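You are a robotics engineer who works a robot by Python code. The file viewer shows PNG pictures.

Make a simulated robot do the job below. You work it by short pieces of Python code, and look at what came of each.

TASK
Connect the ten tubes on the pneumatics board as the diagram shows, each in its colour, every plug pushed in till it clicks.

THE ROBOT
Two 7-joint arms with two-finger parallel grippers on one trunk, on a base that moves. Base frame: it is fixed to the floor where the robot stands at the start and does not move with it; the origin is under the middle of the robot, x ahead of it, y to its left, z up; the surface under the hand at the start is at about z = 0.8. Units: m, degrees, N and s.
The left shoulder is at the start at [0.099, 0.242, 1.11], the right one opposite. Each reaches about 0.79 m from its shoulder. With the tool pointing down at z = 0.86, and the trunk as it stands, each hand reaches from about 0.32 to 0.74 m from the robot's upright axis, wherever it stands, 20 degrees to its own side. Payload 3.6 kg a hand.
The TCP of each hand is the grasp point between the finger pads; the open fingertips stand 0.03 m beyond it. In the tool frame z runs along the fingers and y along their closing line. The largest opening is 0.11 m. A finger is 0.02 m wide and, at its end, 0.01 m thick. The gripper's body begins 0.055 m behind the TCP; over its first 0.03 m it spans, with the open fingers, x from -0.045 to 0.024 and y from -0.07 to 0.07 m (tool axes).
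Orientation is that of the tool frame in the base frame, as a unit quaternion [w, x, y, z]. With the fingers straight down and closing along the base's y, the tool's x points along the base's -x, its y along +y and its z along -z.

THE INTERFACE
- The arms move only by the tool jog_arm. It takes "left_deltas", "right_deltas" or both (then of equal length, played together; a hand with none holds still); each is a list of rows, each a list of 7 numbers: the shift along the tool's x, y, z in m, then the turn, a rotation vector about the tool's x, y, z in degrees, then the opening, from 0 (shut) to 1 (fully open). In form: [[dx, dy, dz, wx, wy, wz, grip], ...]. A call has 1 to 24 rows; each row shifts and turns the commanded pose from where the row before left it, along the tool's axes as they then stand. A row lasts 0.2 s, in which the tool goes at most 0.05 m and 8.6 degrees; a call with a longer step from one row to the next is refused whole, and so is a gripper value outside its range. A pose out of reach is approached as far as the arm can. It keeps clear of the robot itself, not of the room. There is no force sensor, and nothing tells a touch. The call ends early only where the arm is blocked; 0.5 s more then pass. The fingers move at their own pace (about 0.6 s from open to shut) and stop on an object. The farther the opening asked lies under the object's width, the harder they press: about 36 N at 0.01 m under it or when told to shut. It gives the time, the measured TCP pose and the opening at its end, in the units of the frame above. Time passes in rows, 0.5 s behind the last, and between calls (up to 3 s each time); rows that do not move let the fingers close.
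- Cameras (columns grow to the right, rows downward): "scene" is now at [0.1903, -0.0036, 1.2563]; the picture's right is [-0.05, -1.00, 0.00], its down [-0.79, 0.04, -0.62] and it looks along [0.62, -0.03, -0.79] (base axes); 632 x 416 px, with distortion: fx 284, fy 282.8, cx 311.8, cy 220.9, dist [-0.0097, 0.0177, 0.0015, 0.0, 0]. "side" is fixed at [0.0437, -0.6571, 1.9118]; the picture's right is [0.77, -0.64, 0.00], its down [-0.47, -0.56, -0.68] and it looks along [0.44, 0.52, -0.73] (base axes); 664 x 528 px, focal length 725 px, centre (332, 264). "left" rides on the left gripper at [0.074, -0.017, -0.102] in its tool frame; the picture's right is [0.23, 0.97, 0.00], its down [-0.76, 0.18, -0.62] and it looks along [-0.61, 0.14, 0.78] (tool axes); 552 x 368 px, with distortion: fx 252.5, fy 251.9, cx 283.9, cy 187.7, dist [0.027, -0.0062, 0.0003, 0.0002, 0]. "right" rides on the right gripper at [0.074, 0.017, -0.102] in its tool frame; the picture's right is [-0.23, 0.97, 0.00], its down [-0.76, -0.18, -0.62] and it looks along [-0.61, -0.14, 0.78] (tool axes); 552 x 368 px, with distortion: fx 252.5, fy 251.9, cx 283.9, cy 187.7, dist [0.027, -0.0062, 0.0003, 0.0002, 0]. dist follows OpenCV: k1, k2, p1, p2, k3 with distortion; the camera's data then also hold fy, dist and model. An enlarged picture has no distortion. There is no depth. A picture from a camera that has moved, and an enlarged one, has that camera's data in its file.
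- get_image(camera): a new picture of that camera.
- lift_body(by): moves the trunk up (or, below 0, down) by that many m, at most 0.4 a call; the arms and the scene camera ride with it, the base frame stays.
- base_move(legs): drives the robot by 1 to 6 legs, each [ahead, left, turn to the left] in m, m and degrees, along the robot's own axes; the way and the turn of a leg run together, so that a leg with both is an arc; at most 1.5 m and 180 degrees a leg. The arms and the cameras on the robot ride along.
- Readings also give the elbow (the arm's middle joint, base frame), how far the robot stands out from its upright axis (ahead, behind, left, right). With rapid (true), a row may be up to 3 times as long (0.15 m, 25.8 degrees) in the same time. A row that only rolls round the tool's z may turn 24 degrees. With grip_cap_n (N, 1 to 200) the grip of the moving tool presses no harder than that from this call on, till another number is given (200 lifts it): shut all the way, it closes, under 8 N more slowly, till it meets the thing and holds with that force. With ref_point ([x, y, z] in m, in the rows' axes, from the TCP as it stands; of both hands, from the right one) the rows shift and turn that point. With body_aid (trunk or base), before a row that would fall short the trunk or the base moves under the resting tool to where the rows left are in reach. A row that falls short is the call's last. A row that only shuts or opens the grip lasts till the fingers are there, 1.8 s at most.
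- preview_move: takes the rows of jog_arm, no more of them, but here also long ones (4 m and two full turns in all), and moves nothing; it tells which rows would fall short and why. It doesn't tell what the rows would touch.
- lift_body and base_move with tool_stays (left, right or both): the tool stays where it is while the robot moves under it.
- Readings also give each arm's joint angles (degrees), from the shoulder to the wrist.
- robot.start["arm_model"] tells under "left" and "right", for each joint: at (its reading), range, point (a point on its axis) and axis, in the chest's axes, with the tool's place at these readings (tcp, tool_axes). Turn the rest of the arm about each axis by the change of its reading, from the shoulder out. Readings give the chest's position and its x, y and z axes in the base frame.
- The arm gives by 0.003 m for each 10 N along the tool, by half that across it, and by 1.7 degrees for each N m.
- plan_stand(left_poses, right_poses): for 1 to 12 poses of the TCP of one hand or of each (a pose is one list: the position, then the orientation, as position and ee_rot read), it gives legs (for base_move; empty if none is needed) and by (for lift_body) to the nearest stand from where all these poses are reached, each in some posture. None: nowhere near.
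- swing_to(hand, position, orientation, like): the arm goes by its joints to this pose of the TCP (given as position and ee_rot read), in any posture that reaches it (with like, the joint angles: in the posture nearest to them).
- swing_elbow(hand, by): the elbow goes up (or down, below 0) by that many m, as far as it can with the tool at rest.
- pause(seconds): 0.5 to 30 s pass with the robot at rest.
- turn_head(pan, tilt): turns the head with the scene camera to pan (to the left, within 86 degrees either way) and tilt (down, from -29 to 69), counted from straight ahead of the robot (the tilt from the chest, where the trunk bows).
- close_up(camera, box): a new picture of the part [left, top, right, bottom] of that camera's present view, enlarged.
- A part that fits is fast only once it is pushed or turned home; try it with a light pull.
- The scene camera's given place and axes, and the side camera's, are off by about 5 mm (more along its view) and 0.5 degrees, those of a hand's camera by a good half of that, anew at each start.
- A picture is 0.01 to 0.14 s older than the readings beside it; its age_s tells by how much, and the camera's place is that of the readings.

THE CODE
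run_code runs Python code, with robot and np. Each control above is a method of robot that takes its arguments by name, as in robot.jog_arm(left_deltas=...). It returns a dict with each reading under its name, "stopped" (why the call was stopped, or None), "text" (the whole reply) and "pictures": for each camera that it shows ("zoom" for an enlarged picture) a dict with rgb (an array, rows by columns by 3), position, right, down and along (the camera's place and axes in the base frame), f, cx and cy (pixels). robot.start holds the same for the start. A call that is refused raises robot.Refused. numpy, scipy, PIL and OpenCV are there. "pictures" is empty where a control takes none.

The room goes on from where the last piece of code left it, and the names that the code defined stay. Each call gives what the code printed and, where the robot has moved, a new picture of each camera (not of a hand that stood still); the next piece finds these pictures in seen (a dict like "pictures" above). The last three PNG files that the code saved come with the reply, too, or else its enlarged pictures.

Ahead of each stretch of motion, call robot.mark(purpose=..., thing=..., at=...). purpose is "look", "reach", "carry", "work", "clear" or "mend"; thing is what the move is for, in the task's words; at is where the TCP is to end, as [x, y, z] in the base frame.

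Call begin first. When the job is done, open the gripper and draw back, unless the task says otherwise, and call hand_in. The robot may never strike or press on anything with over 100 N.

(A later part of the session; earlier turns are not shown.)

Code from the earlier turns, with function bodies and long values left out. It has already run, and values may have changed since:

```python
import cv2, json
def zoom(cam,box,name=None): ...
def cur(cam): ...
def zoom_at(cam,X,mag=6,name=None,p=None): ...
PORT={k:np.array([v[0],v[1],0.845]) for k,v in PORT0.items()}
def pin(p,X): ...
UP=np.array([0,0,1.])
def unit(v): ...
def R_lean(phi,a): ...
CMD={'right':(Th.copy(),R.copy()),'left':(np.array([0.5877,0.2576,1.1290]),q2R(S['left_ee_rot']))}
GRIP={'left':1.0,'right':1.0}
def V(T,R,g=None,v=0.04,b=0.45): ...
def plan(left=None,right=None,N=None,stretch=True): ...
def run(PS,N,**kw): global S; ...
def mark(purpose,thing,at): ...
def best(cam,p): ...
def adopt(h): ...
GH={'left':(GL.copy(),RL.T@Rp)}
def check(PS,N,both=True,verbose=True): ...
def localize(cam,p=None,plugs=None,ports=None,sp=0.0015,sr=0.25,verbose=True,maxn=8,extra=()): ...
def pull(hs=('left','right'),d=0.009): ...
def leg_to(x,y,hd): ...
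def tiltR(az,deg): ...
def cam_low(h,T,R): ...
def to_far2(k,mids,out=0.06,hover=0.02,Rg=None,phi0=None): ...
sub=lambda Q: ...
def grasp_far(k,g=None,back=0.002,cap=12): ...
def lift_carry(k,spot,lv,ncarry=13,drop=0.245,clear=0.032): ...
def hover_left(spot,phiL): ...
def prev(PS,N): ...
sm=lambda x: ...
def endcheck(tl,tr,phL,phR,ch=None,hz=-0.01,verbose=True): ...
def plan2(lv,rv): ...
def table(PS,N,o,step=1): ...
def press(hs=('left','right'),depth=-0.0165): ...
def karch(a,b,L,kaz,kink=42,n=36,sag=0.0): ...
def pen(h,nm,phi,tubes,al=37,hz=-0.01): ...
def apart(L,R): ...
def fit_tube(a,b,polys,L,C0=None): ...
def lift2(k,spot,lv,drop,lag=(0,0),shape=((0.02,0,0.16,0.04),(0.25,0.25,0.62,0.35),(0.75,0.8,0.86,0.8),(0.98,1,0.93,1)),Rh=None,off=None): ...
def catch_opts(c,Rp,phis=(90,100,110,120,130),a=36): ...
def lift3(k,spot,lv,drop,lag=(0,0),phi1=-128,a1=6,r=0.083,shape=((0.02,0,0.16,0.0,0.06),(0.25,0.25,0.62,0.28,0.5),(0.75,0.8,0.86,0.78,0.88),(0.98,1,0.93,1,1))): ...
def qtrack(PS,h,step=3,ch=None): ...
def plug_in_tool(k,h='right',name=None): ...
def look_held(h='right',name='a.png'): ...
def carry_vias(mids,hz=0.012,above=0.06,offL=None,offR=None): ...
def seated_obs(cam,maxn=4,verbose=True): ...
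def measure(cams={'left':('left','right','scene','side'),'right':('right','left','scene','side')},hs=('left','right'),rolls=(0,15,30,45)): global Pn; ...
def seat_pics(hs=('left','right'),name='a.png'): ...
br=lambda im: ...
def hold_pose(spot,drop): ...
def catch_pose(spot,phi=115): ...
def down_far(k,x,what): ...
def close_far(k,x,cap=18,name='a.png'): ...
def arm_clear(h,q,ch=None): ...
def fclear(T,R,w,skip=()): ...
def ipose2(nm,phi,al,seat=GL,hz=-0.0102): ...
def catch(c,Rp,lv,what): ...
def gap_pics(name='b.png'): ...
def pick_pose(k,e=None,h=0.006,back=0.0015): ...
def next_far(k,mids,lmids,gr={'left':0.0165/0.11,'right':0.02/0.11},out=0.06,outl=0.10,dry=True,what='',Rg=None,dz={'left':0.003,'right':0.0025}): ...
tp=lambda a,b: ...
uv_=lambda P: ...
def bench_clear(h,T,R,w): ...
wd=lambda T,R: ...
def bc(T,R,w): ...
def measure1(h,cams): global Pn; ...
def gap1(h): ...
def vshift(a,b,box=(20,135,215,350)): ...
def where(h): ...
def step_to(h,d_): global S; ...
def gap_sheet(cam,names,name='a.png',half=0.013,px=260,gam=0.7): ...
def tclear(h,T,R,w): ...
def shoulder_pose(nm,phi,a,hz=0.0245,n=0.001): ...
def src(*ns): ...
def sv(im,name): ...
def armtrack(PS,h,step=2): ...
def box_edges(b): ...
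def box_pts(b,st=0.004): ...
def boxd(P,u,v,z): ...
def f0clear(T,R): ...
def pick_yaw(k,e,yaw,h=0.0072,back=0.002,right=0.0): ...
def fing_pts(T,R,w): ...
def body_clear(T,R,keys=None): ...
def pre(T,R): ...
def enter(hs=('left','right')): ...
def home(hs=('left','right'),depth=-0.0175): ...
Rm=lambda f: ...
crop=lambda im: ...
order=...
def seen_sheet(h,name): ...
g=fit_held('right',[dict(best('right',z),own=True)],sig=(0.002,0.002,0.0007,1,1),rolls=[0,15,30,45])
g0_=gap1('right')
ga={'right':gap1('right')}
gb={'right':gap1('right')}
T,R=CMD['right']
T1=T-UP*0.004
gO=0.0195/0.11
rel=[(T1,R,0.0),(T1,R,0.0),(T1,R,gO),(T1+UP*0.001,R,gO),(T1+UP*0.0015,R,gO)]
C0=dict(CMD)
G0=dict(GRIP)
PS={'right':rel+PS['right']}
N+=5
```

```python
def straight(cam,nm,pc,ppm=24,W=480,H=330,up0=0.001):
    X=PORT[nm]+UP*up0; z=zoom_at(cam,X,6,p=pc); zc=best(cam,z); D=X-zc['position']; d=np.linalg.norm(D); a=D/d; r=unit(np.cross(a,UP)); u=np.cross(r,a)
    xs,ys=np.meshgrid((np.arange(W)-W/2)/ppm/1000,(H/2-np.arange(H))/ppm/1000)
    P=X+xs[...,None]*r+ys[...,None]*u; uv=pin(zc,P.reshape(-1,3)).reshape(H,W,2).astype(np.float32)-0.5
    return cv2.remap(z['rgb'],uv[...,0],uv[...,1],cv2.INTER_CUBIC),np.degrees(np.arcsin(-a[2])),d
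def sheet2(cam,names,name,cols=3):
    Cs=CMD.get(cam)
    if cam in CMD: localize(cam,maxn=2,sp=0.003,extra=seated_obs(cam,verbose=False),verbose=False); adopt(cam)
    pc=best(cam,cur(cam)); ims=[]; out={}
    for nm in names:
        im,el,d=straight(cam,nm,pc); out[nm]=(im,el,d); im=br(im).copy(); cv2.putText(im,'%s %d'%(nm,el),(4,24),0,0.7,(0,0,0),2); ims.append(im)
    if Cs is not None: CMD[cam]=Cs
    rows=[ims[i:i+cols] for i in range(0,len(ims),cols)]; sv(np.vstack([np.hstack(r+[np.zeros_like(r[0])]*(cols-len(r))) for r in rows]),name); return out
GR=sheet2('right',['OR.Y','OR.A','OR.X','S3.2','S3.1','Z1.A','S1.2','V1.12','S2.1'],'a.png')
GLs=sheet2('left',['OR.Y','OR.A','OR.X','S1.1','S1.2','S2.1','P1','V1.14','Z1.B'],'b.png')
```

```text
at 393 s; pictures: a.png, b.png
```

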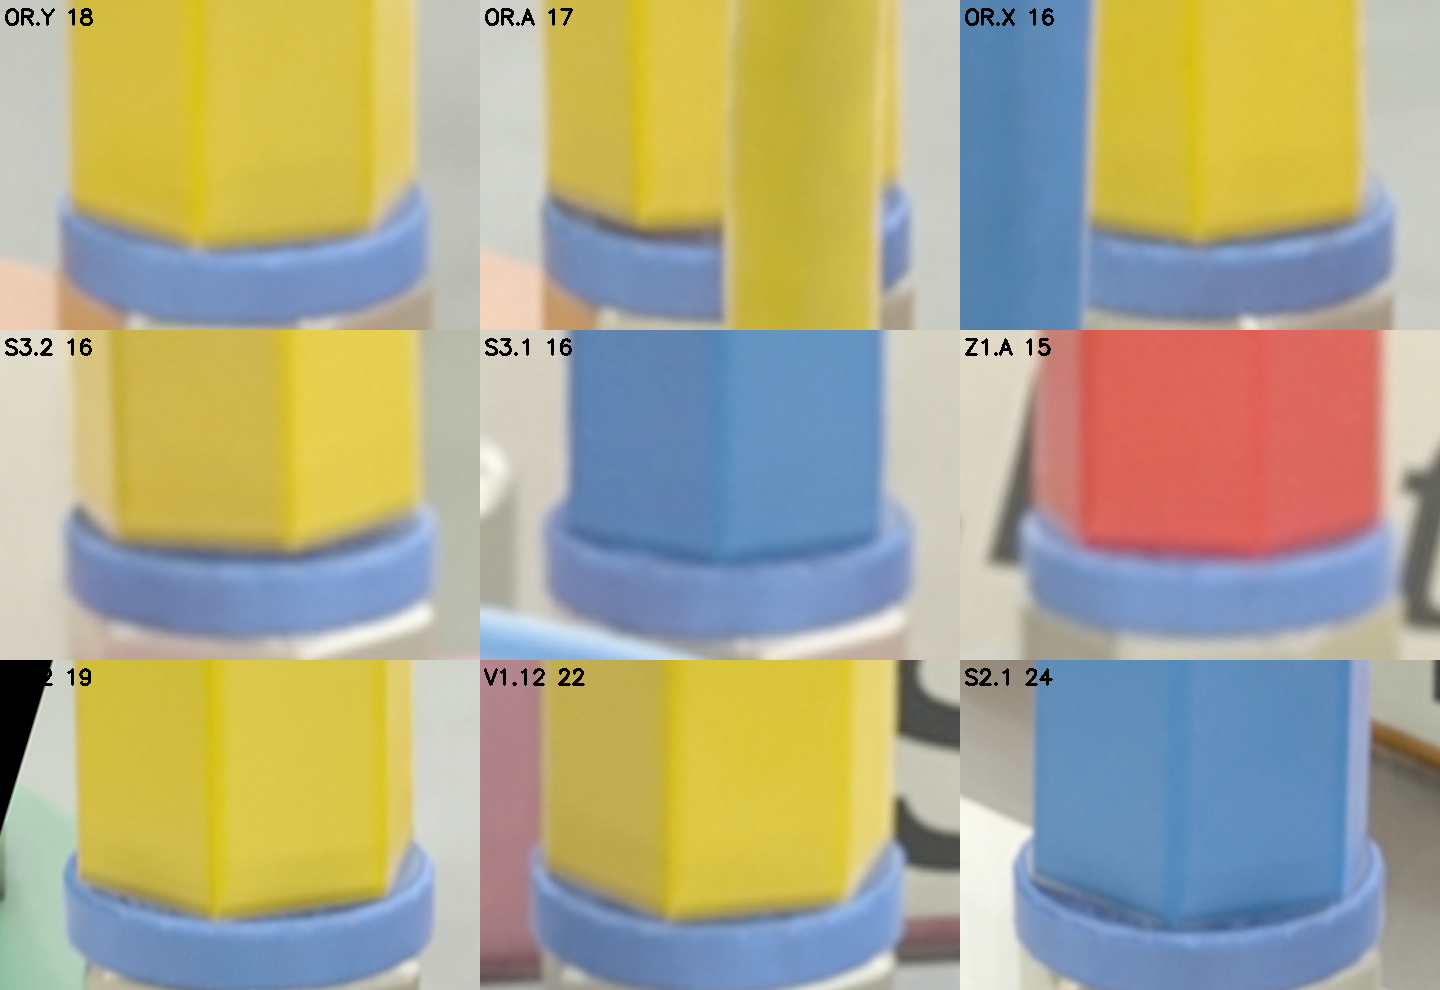

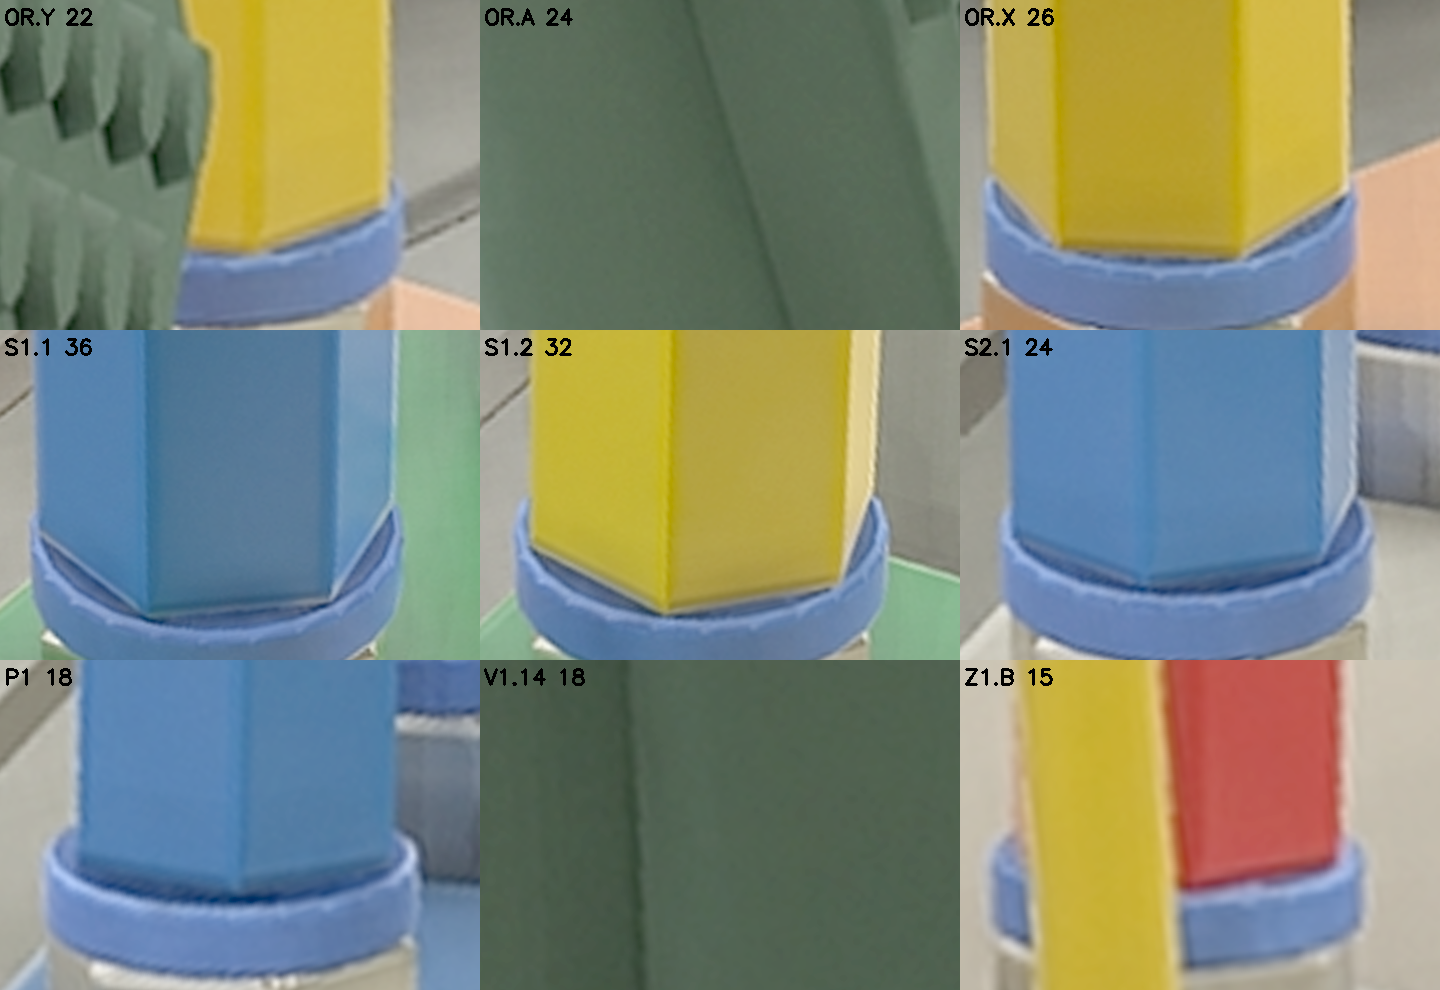

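```python
Tl,Rl=CMD['left']; Tr,Rr=CMD['right']
lv=[V(Tl-Rl[:,2]*0.04,Rl,g=0.25,v=0.03),V((0.47,0.66,1.05),Rl,g=1.0)]
rv=[V((0.462,0.2,0.99),R_lean(195,35),g=0.25,v=0.03),V((0.52,-0.02,1.04),R_lean(215,30),g=1.0)]
PS,N=plan(lv,rv); o=check(PS,N); table(PS,N,o,1); prev(PS,N); armtrack(PS,'left'); armtrack(PS,'right')
```

```text
hands apart min 250 | ferrules apart max 660 end 660 | left: over things 66 diagram 292 tubes 34 | right: over things 59 diagram 306 tubes 23
0 [0.527 0.584 0.944] [0.468 0.248 0.937] [250 323  66 292  34  59 311  23]
1 [0.524 0.591 0.956] [0.465 0.228 0.959] [277 349  77 300  44  80 320  35]
2 [0.52  0.599 0.967] [0.466 0.205 0.977] [308 379  88 309  56  98 325  42]
3 [0.514 0.607 0.979] [0.471 0.175 0.991] [347 415 138 318  69 112 322  57]
4 [0.507 0.616 0.991] [0.478 0.142 1.002] [390 455 150 329  84 123 316  78]
5 [0.499 0.626 1.004] [0.487 0.107 1.011] [432 499 163 341 101 131 309  97]
6 [0.491 0.636 1.017] [0.496 0.071 1.019] [472 544 176 353 118 140 306 119]
7 [0.483 0.645 1.03 ] [0.506 0.034 1.028] [511 590 189 365 135 186 308 146]
8 [0.474 0.655 1.043] [ 0.515 -0.002  1.036] [552 636 202 378 152 194 314 175]
9 [0.47 0.66 1.05] [ 0.52 -0.02  1.04] [573 660 209 384 161 198 318 188]
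rows 10 every row is in reach
left [(1, 24, 0, 'B1', 200), (3, 19, 0, 'B1', 230), (5, 14, 0, 'B1', 263), (7, 7, 0, 'B1', 299), (9, 3, 0, 'B1', 326)] [  57   94  -28   99  161 -107  -26] [0.15 0.75 1.13]
right [(1, 12, 0, 'B3', 175), (3, 4, 0, 'B3', 210), (5, 0, 0, 'B3', 256), (7, 0, 0, 'Y1', 300), (9, 3, 0, 'Y1', 335)] [109  73 -73 136 120 -95  63] [ 0.32 -0.32  1.13]
at 393 s; pictures: scene, side
```

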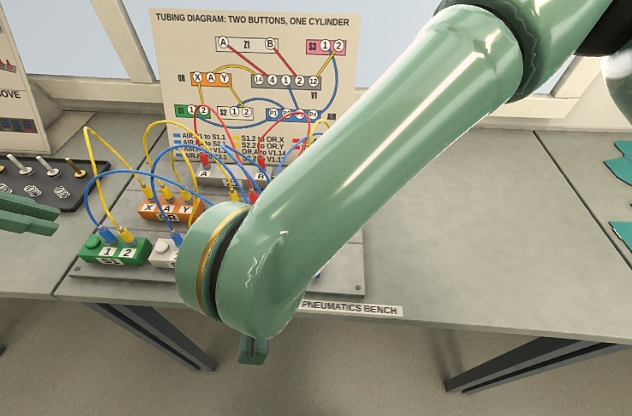

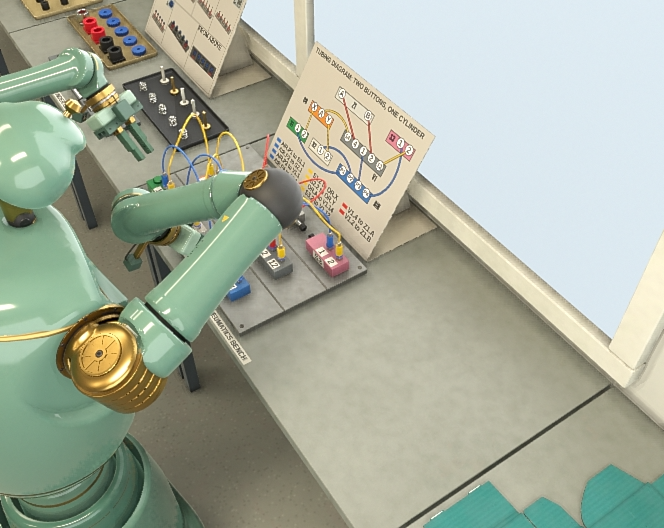

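```python
lv=[V(Tl-Rl[:,2]*0.04,R_lean(116,35),g=0.25,v=0.03),V((0.49,0.64,1.05),R_lean(135,30),g=1.0)]
rv=[V((0.468,0.19,1.0),R_lean(200,27),g=0.25,v=0.03),V((0.54,-0.03,1.04),R_lean(230,15),g=1.0)]
PS,N=plan(lv,rv); o=check(PS,N); table(PS,N,o,1); prev(PS,N); armtrack(PS,'left'); armtrack(PS,'right'); print([body_clear(*p[:2]) for p in PS['right'][:5]])
```

```text
hands apart min 248 | ferrules apart max 649 end 649 | left: over things 65 diagram 291 tubes 33 | right: over things 58 diagram 292 tubes 22
0 [0.528 0.583 0.943] [0.469 0.248 0.937] [248 322  65 291  33  58 310  22]
1 [0.525 0.589 0.953] [0.469 0.23  0.957] [271 345  74 297  42  77 317  31]
2 [0.523 0.595 0.962] [0.469 0.21  0.976] [295 370  83 304  51  96 323  40]
3 [0.519 0.601 0.972] [0.474 0.184 0.991] [325 400  93 312  60 111 322  53]
4 [0.515 0.607 0.983] [0.481 0.155 1.003] [357 433 142 320  70 121 316  72]
5 [0.511 0.613 0.995] [0.49  0.123 1.011] [392 470 154 328  81 130 307  91]
6 [0.506 0.619 1.008] [0.501 0.09  1.018] [429 508 166 338  93 136 299 111]
7 [0.502 0.625 1.02 ] [0.512 0.055 1.024] [467 548 178 348 104 180 294 134]
8 [0.497 0.631 1.032] [0.523 0.021 1.031] [504 588 190 360 115 186 292 162]
9 [0.492 0.637 1.044] [ 0.534 -0.013  1.037] [539 629 202 372 125 193 295 191]
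10 [0.49 0.64 1.05] [ 0.54 -0.03  1.04] [556 649 208 378 131 196 297 205]
rows 11 every row is in reach
left [(1, 26, 0, 'B1', 196), (3, 24, 0, 'B1', 218), (5, 23, 0, 'B1', 243), (7, 22, 0, 'B1', 269), (9, 21, 0, 'B1', 294), (10, 21, 0, 'B1', 301)] [ 58  93 -26 110 143 -97   1] [0.15 0.75 1.13]
right [(1, 13, 0, 'B3', 167), (3, 10, 0, 'B3', 198), (5, 8, 0, 'B3', 237), (7, 9, 0, 'Y1', 267), (9, 13, 0, 'Y1', 301), (10, 20, 0, 'Y1', 311)] [ 115   64  -80  121  138 -110   48] [ 0.36 -0.3   1.14]
[{'plugs': 114}, {'plugs': 132}, {'plugs': 151}, {'plugs': 167}, {'plugs': 180}]
at 393 s; pictures: scene, side
```

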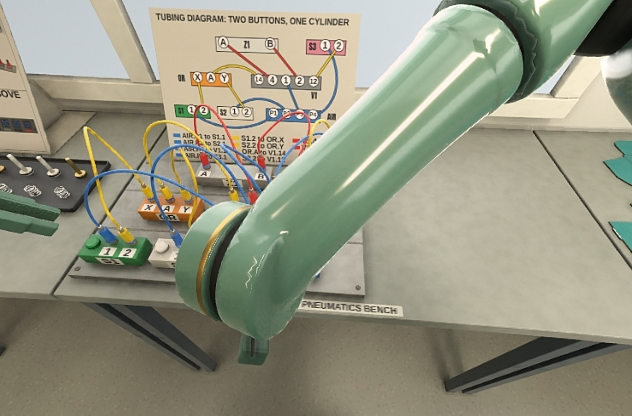

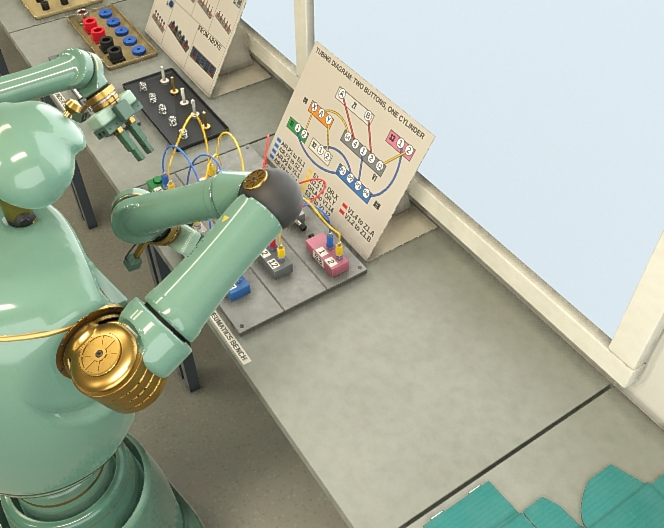

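```python
mark('clear','hands clear of the pneumatics board',PS['right'][-1][0]); run(PS,N)
z=zoom('scene',[60,90,380,300]); sv(cv2.resize(z['rgb'],None,fx=2,fy=2,interpolation=cv2.INTER_CUBIC),'a.png')
z=zoom('scene',[145,0,365,145]); sv(cv2.resize(z['rgb'],None,fx=1.7,fy=1.7,interpolation=cv2.INTER_CUBIC),'b.png')
gap_sheet('side',order,name='c.png',px=260)
```

```text
rows 11 t 395.9
left: at [0.489, 0.6402, 1.0511] off [-1.   0.2  1.1] mm 0.25 deg w 0.1099 q [ 62  93 -30 110 143 -96   1] elbow [0.1465, 0.7549, 1.1243]
right: at [0.541, -0.0325, 1.0403] off [ 1.  -2.5  0.3] mm 0.25 deg w 0.1101 q [ 122   65  -89  121  137 -105   44] elbow [0.3491, -0.3043, 1.1587]
at 396 s; pictures: scene, right, left, side, a.png, b.png, c.png
```

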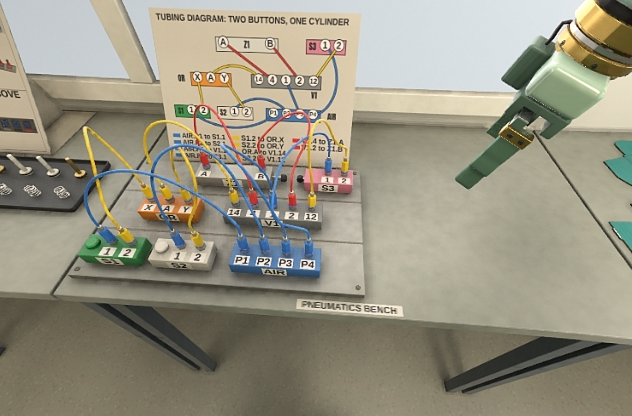

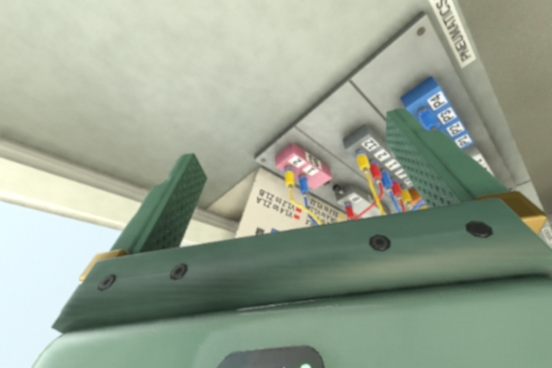

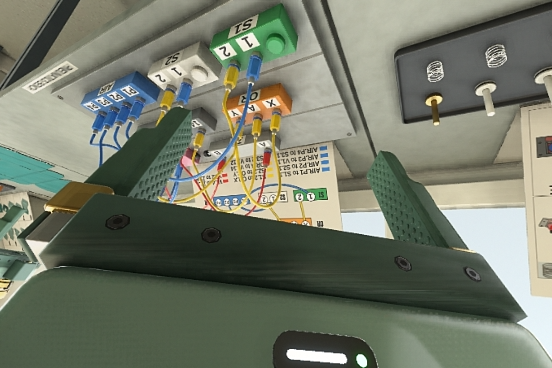

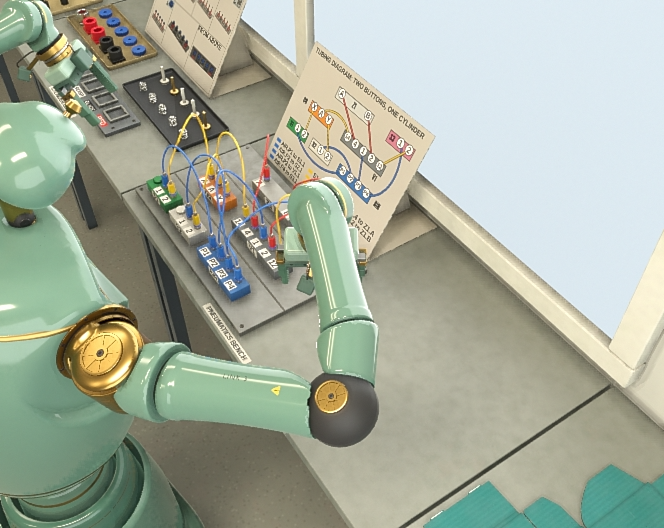

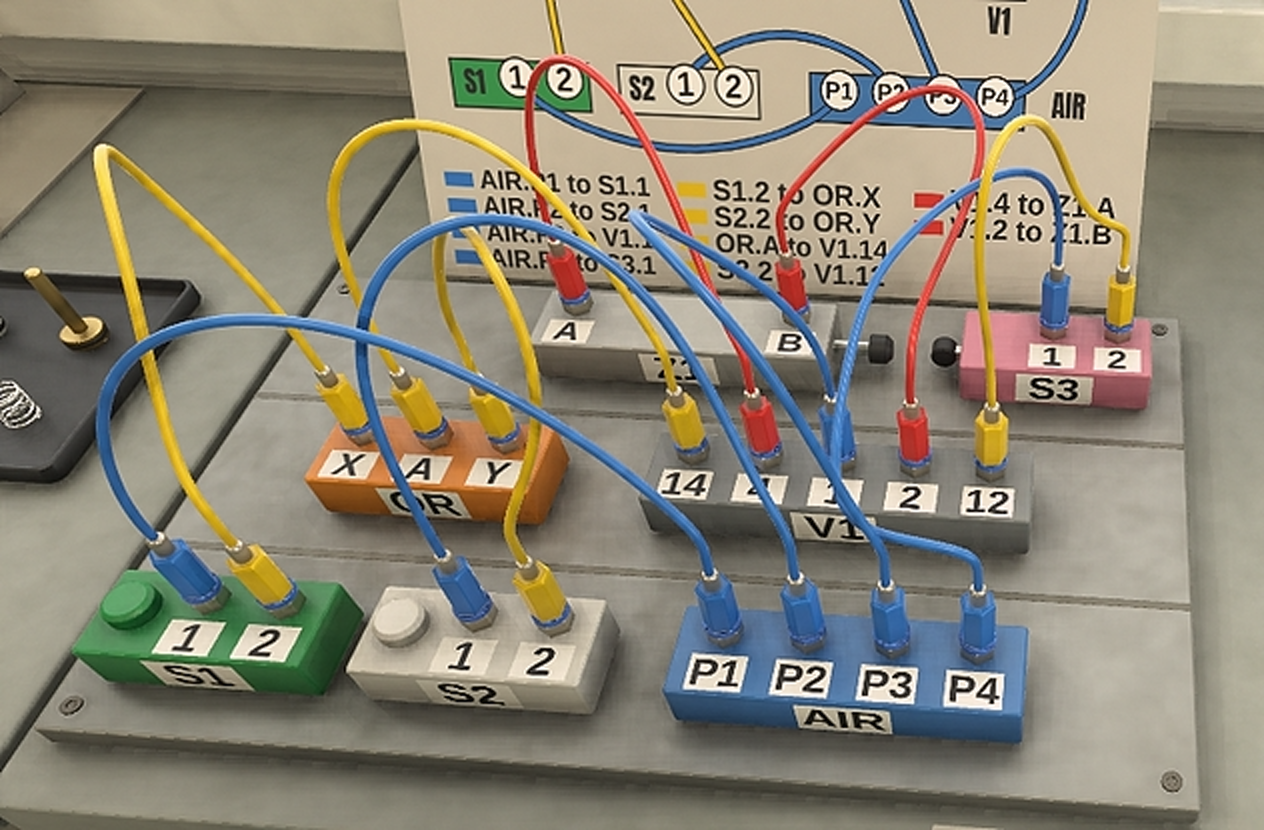

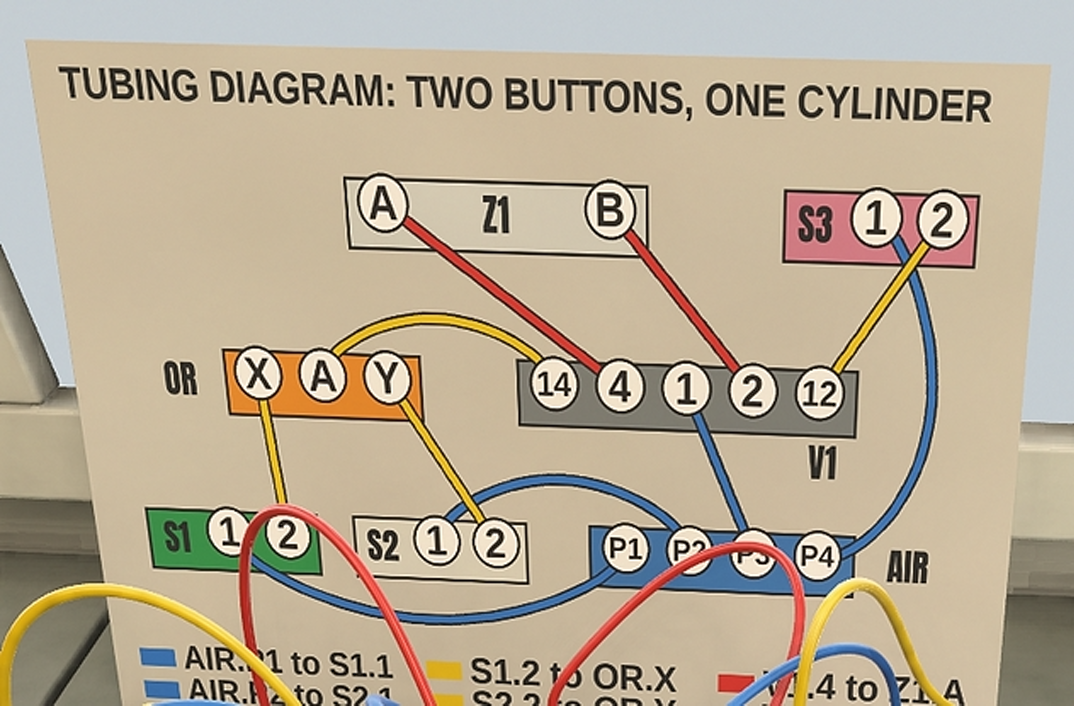

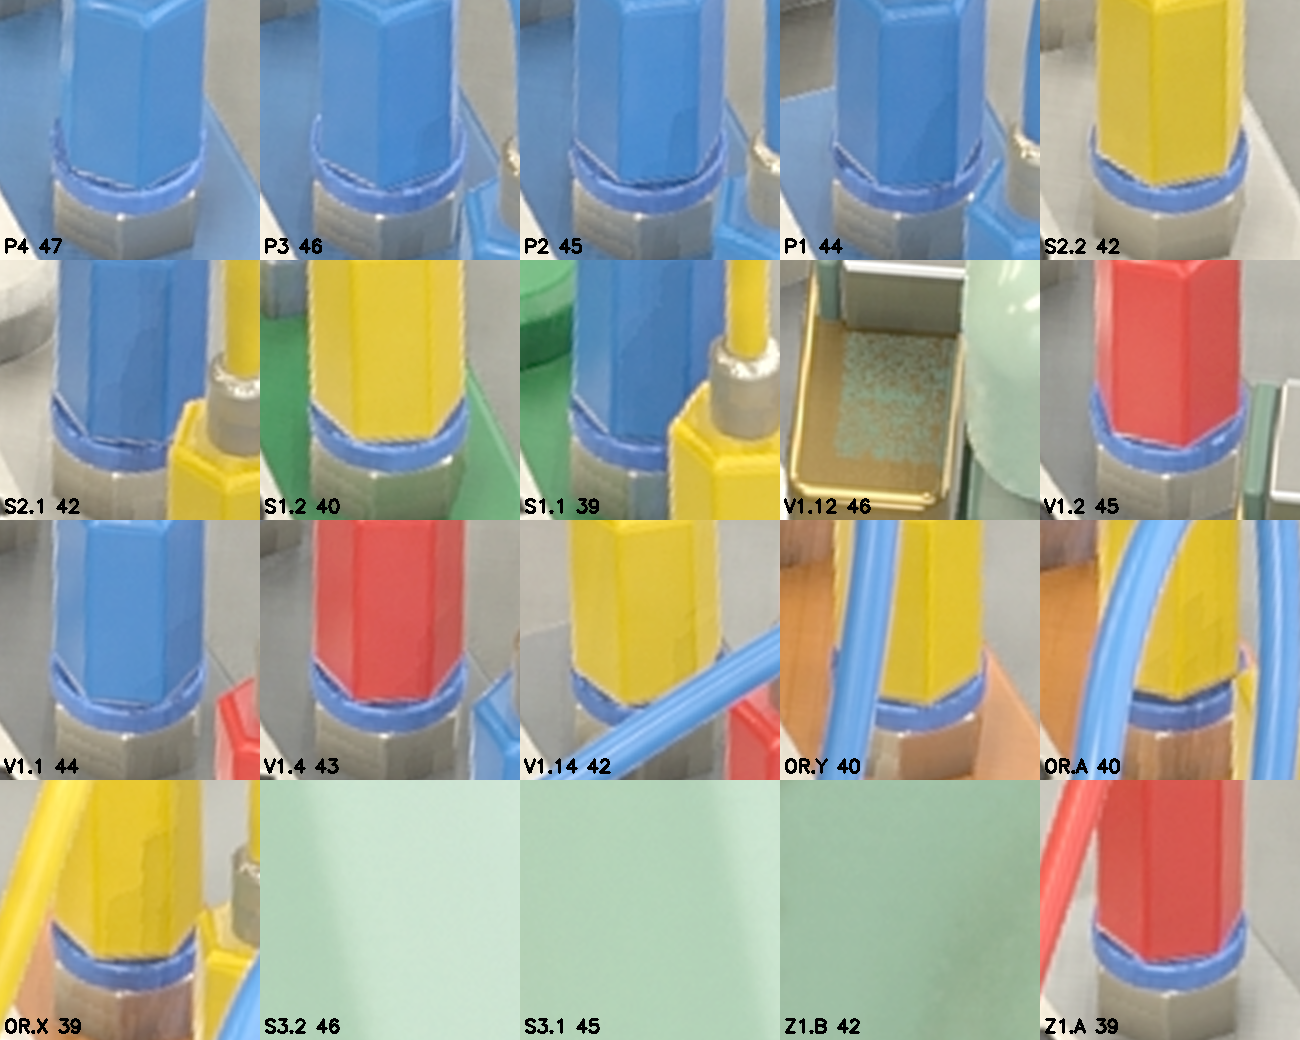

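```python
localize('scene',maxn=1,verbose=False)
gap_sheet('scene',['V1.12','S3.2','S3.1','Z1.B','Z1.A','V1.14','OR.A','OR.Y','V1.2','S1.1'],name='a.png',px=260)
a=robot.start['pictures']['side']['rgb']; b=cur('side')['rgb']; sv(np.hstack([a,b]),'b.png')
```

```text
at 396 s; pictures: a.png, b.png
```

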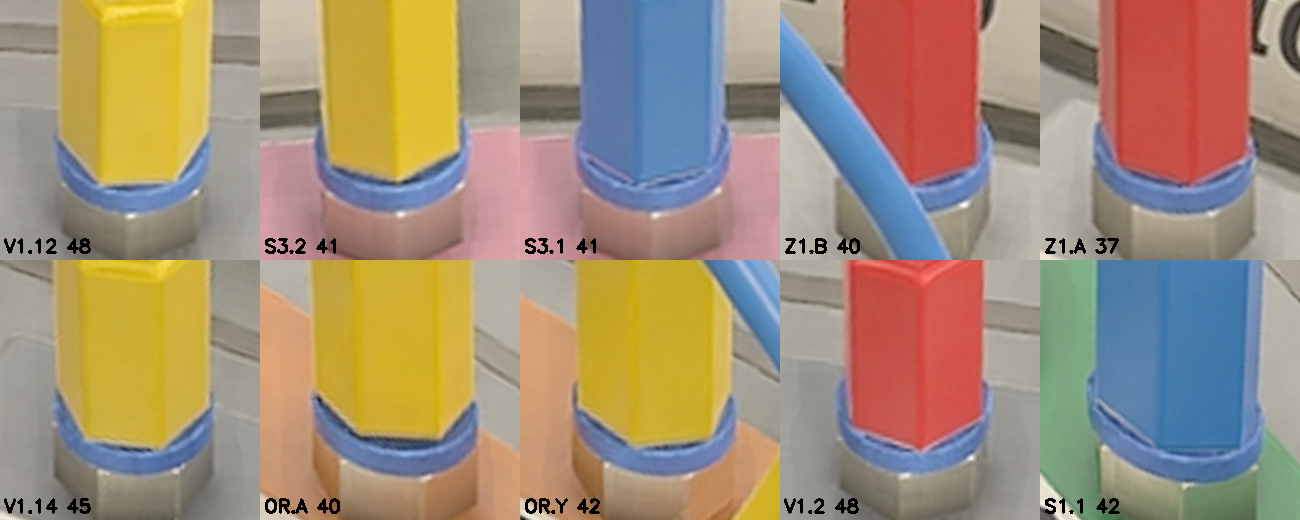

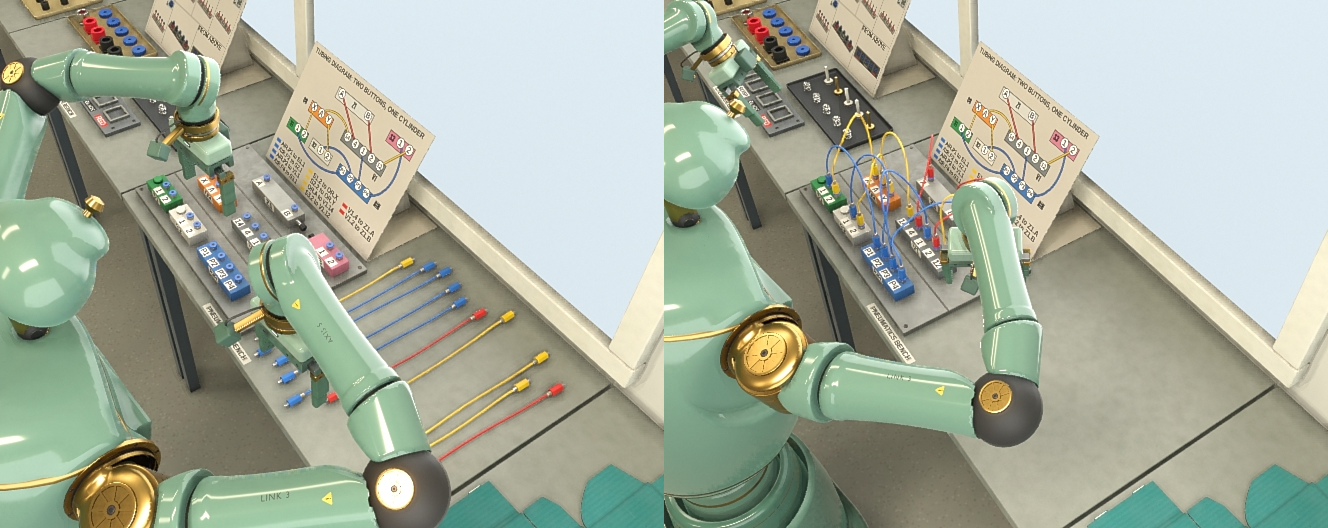

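Request:
hand_in()

```text
Handed in.
```

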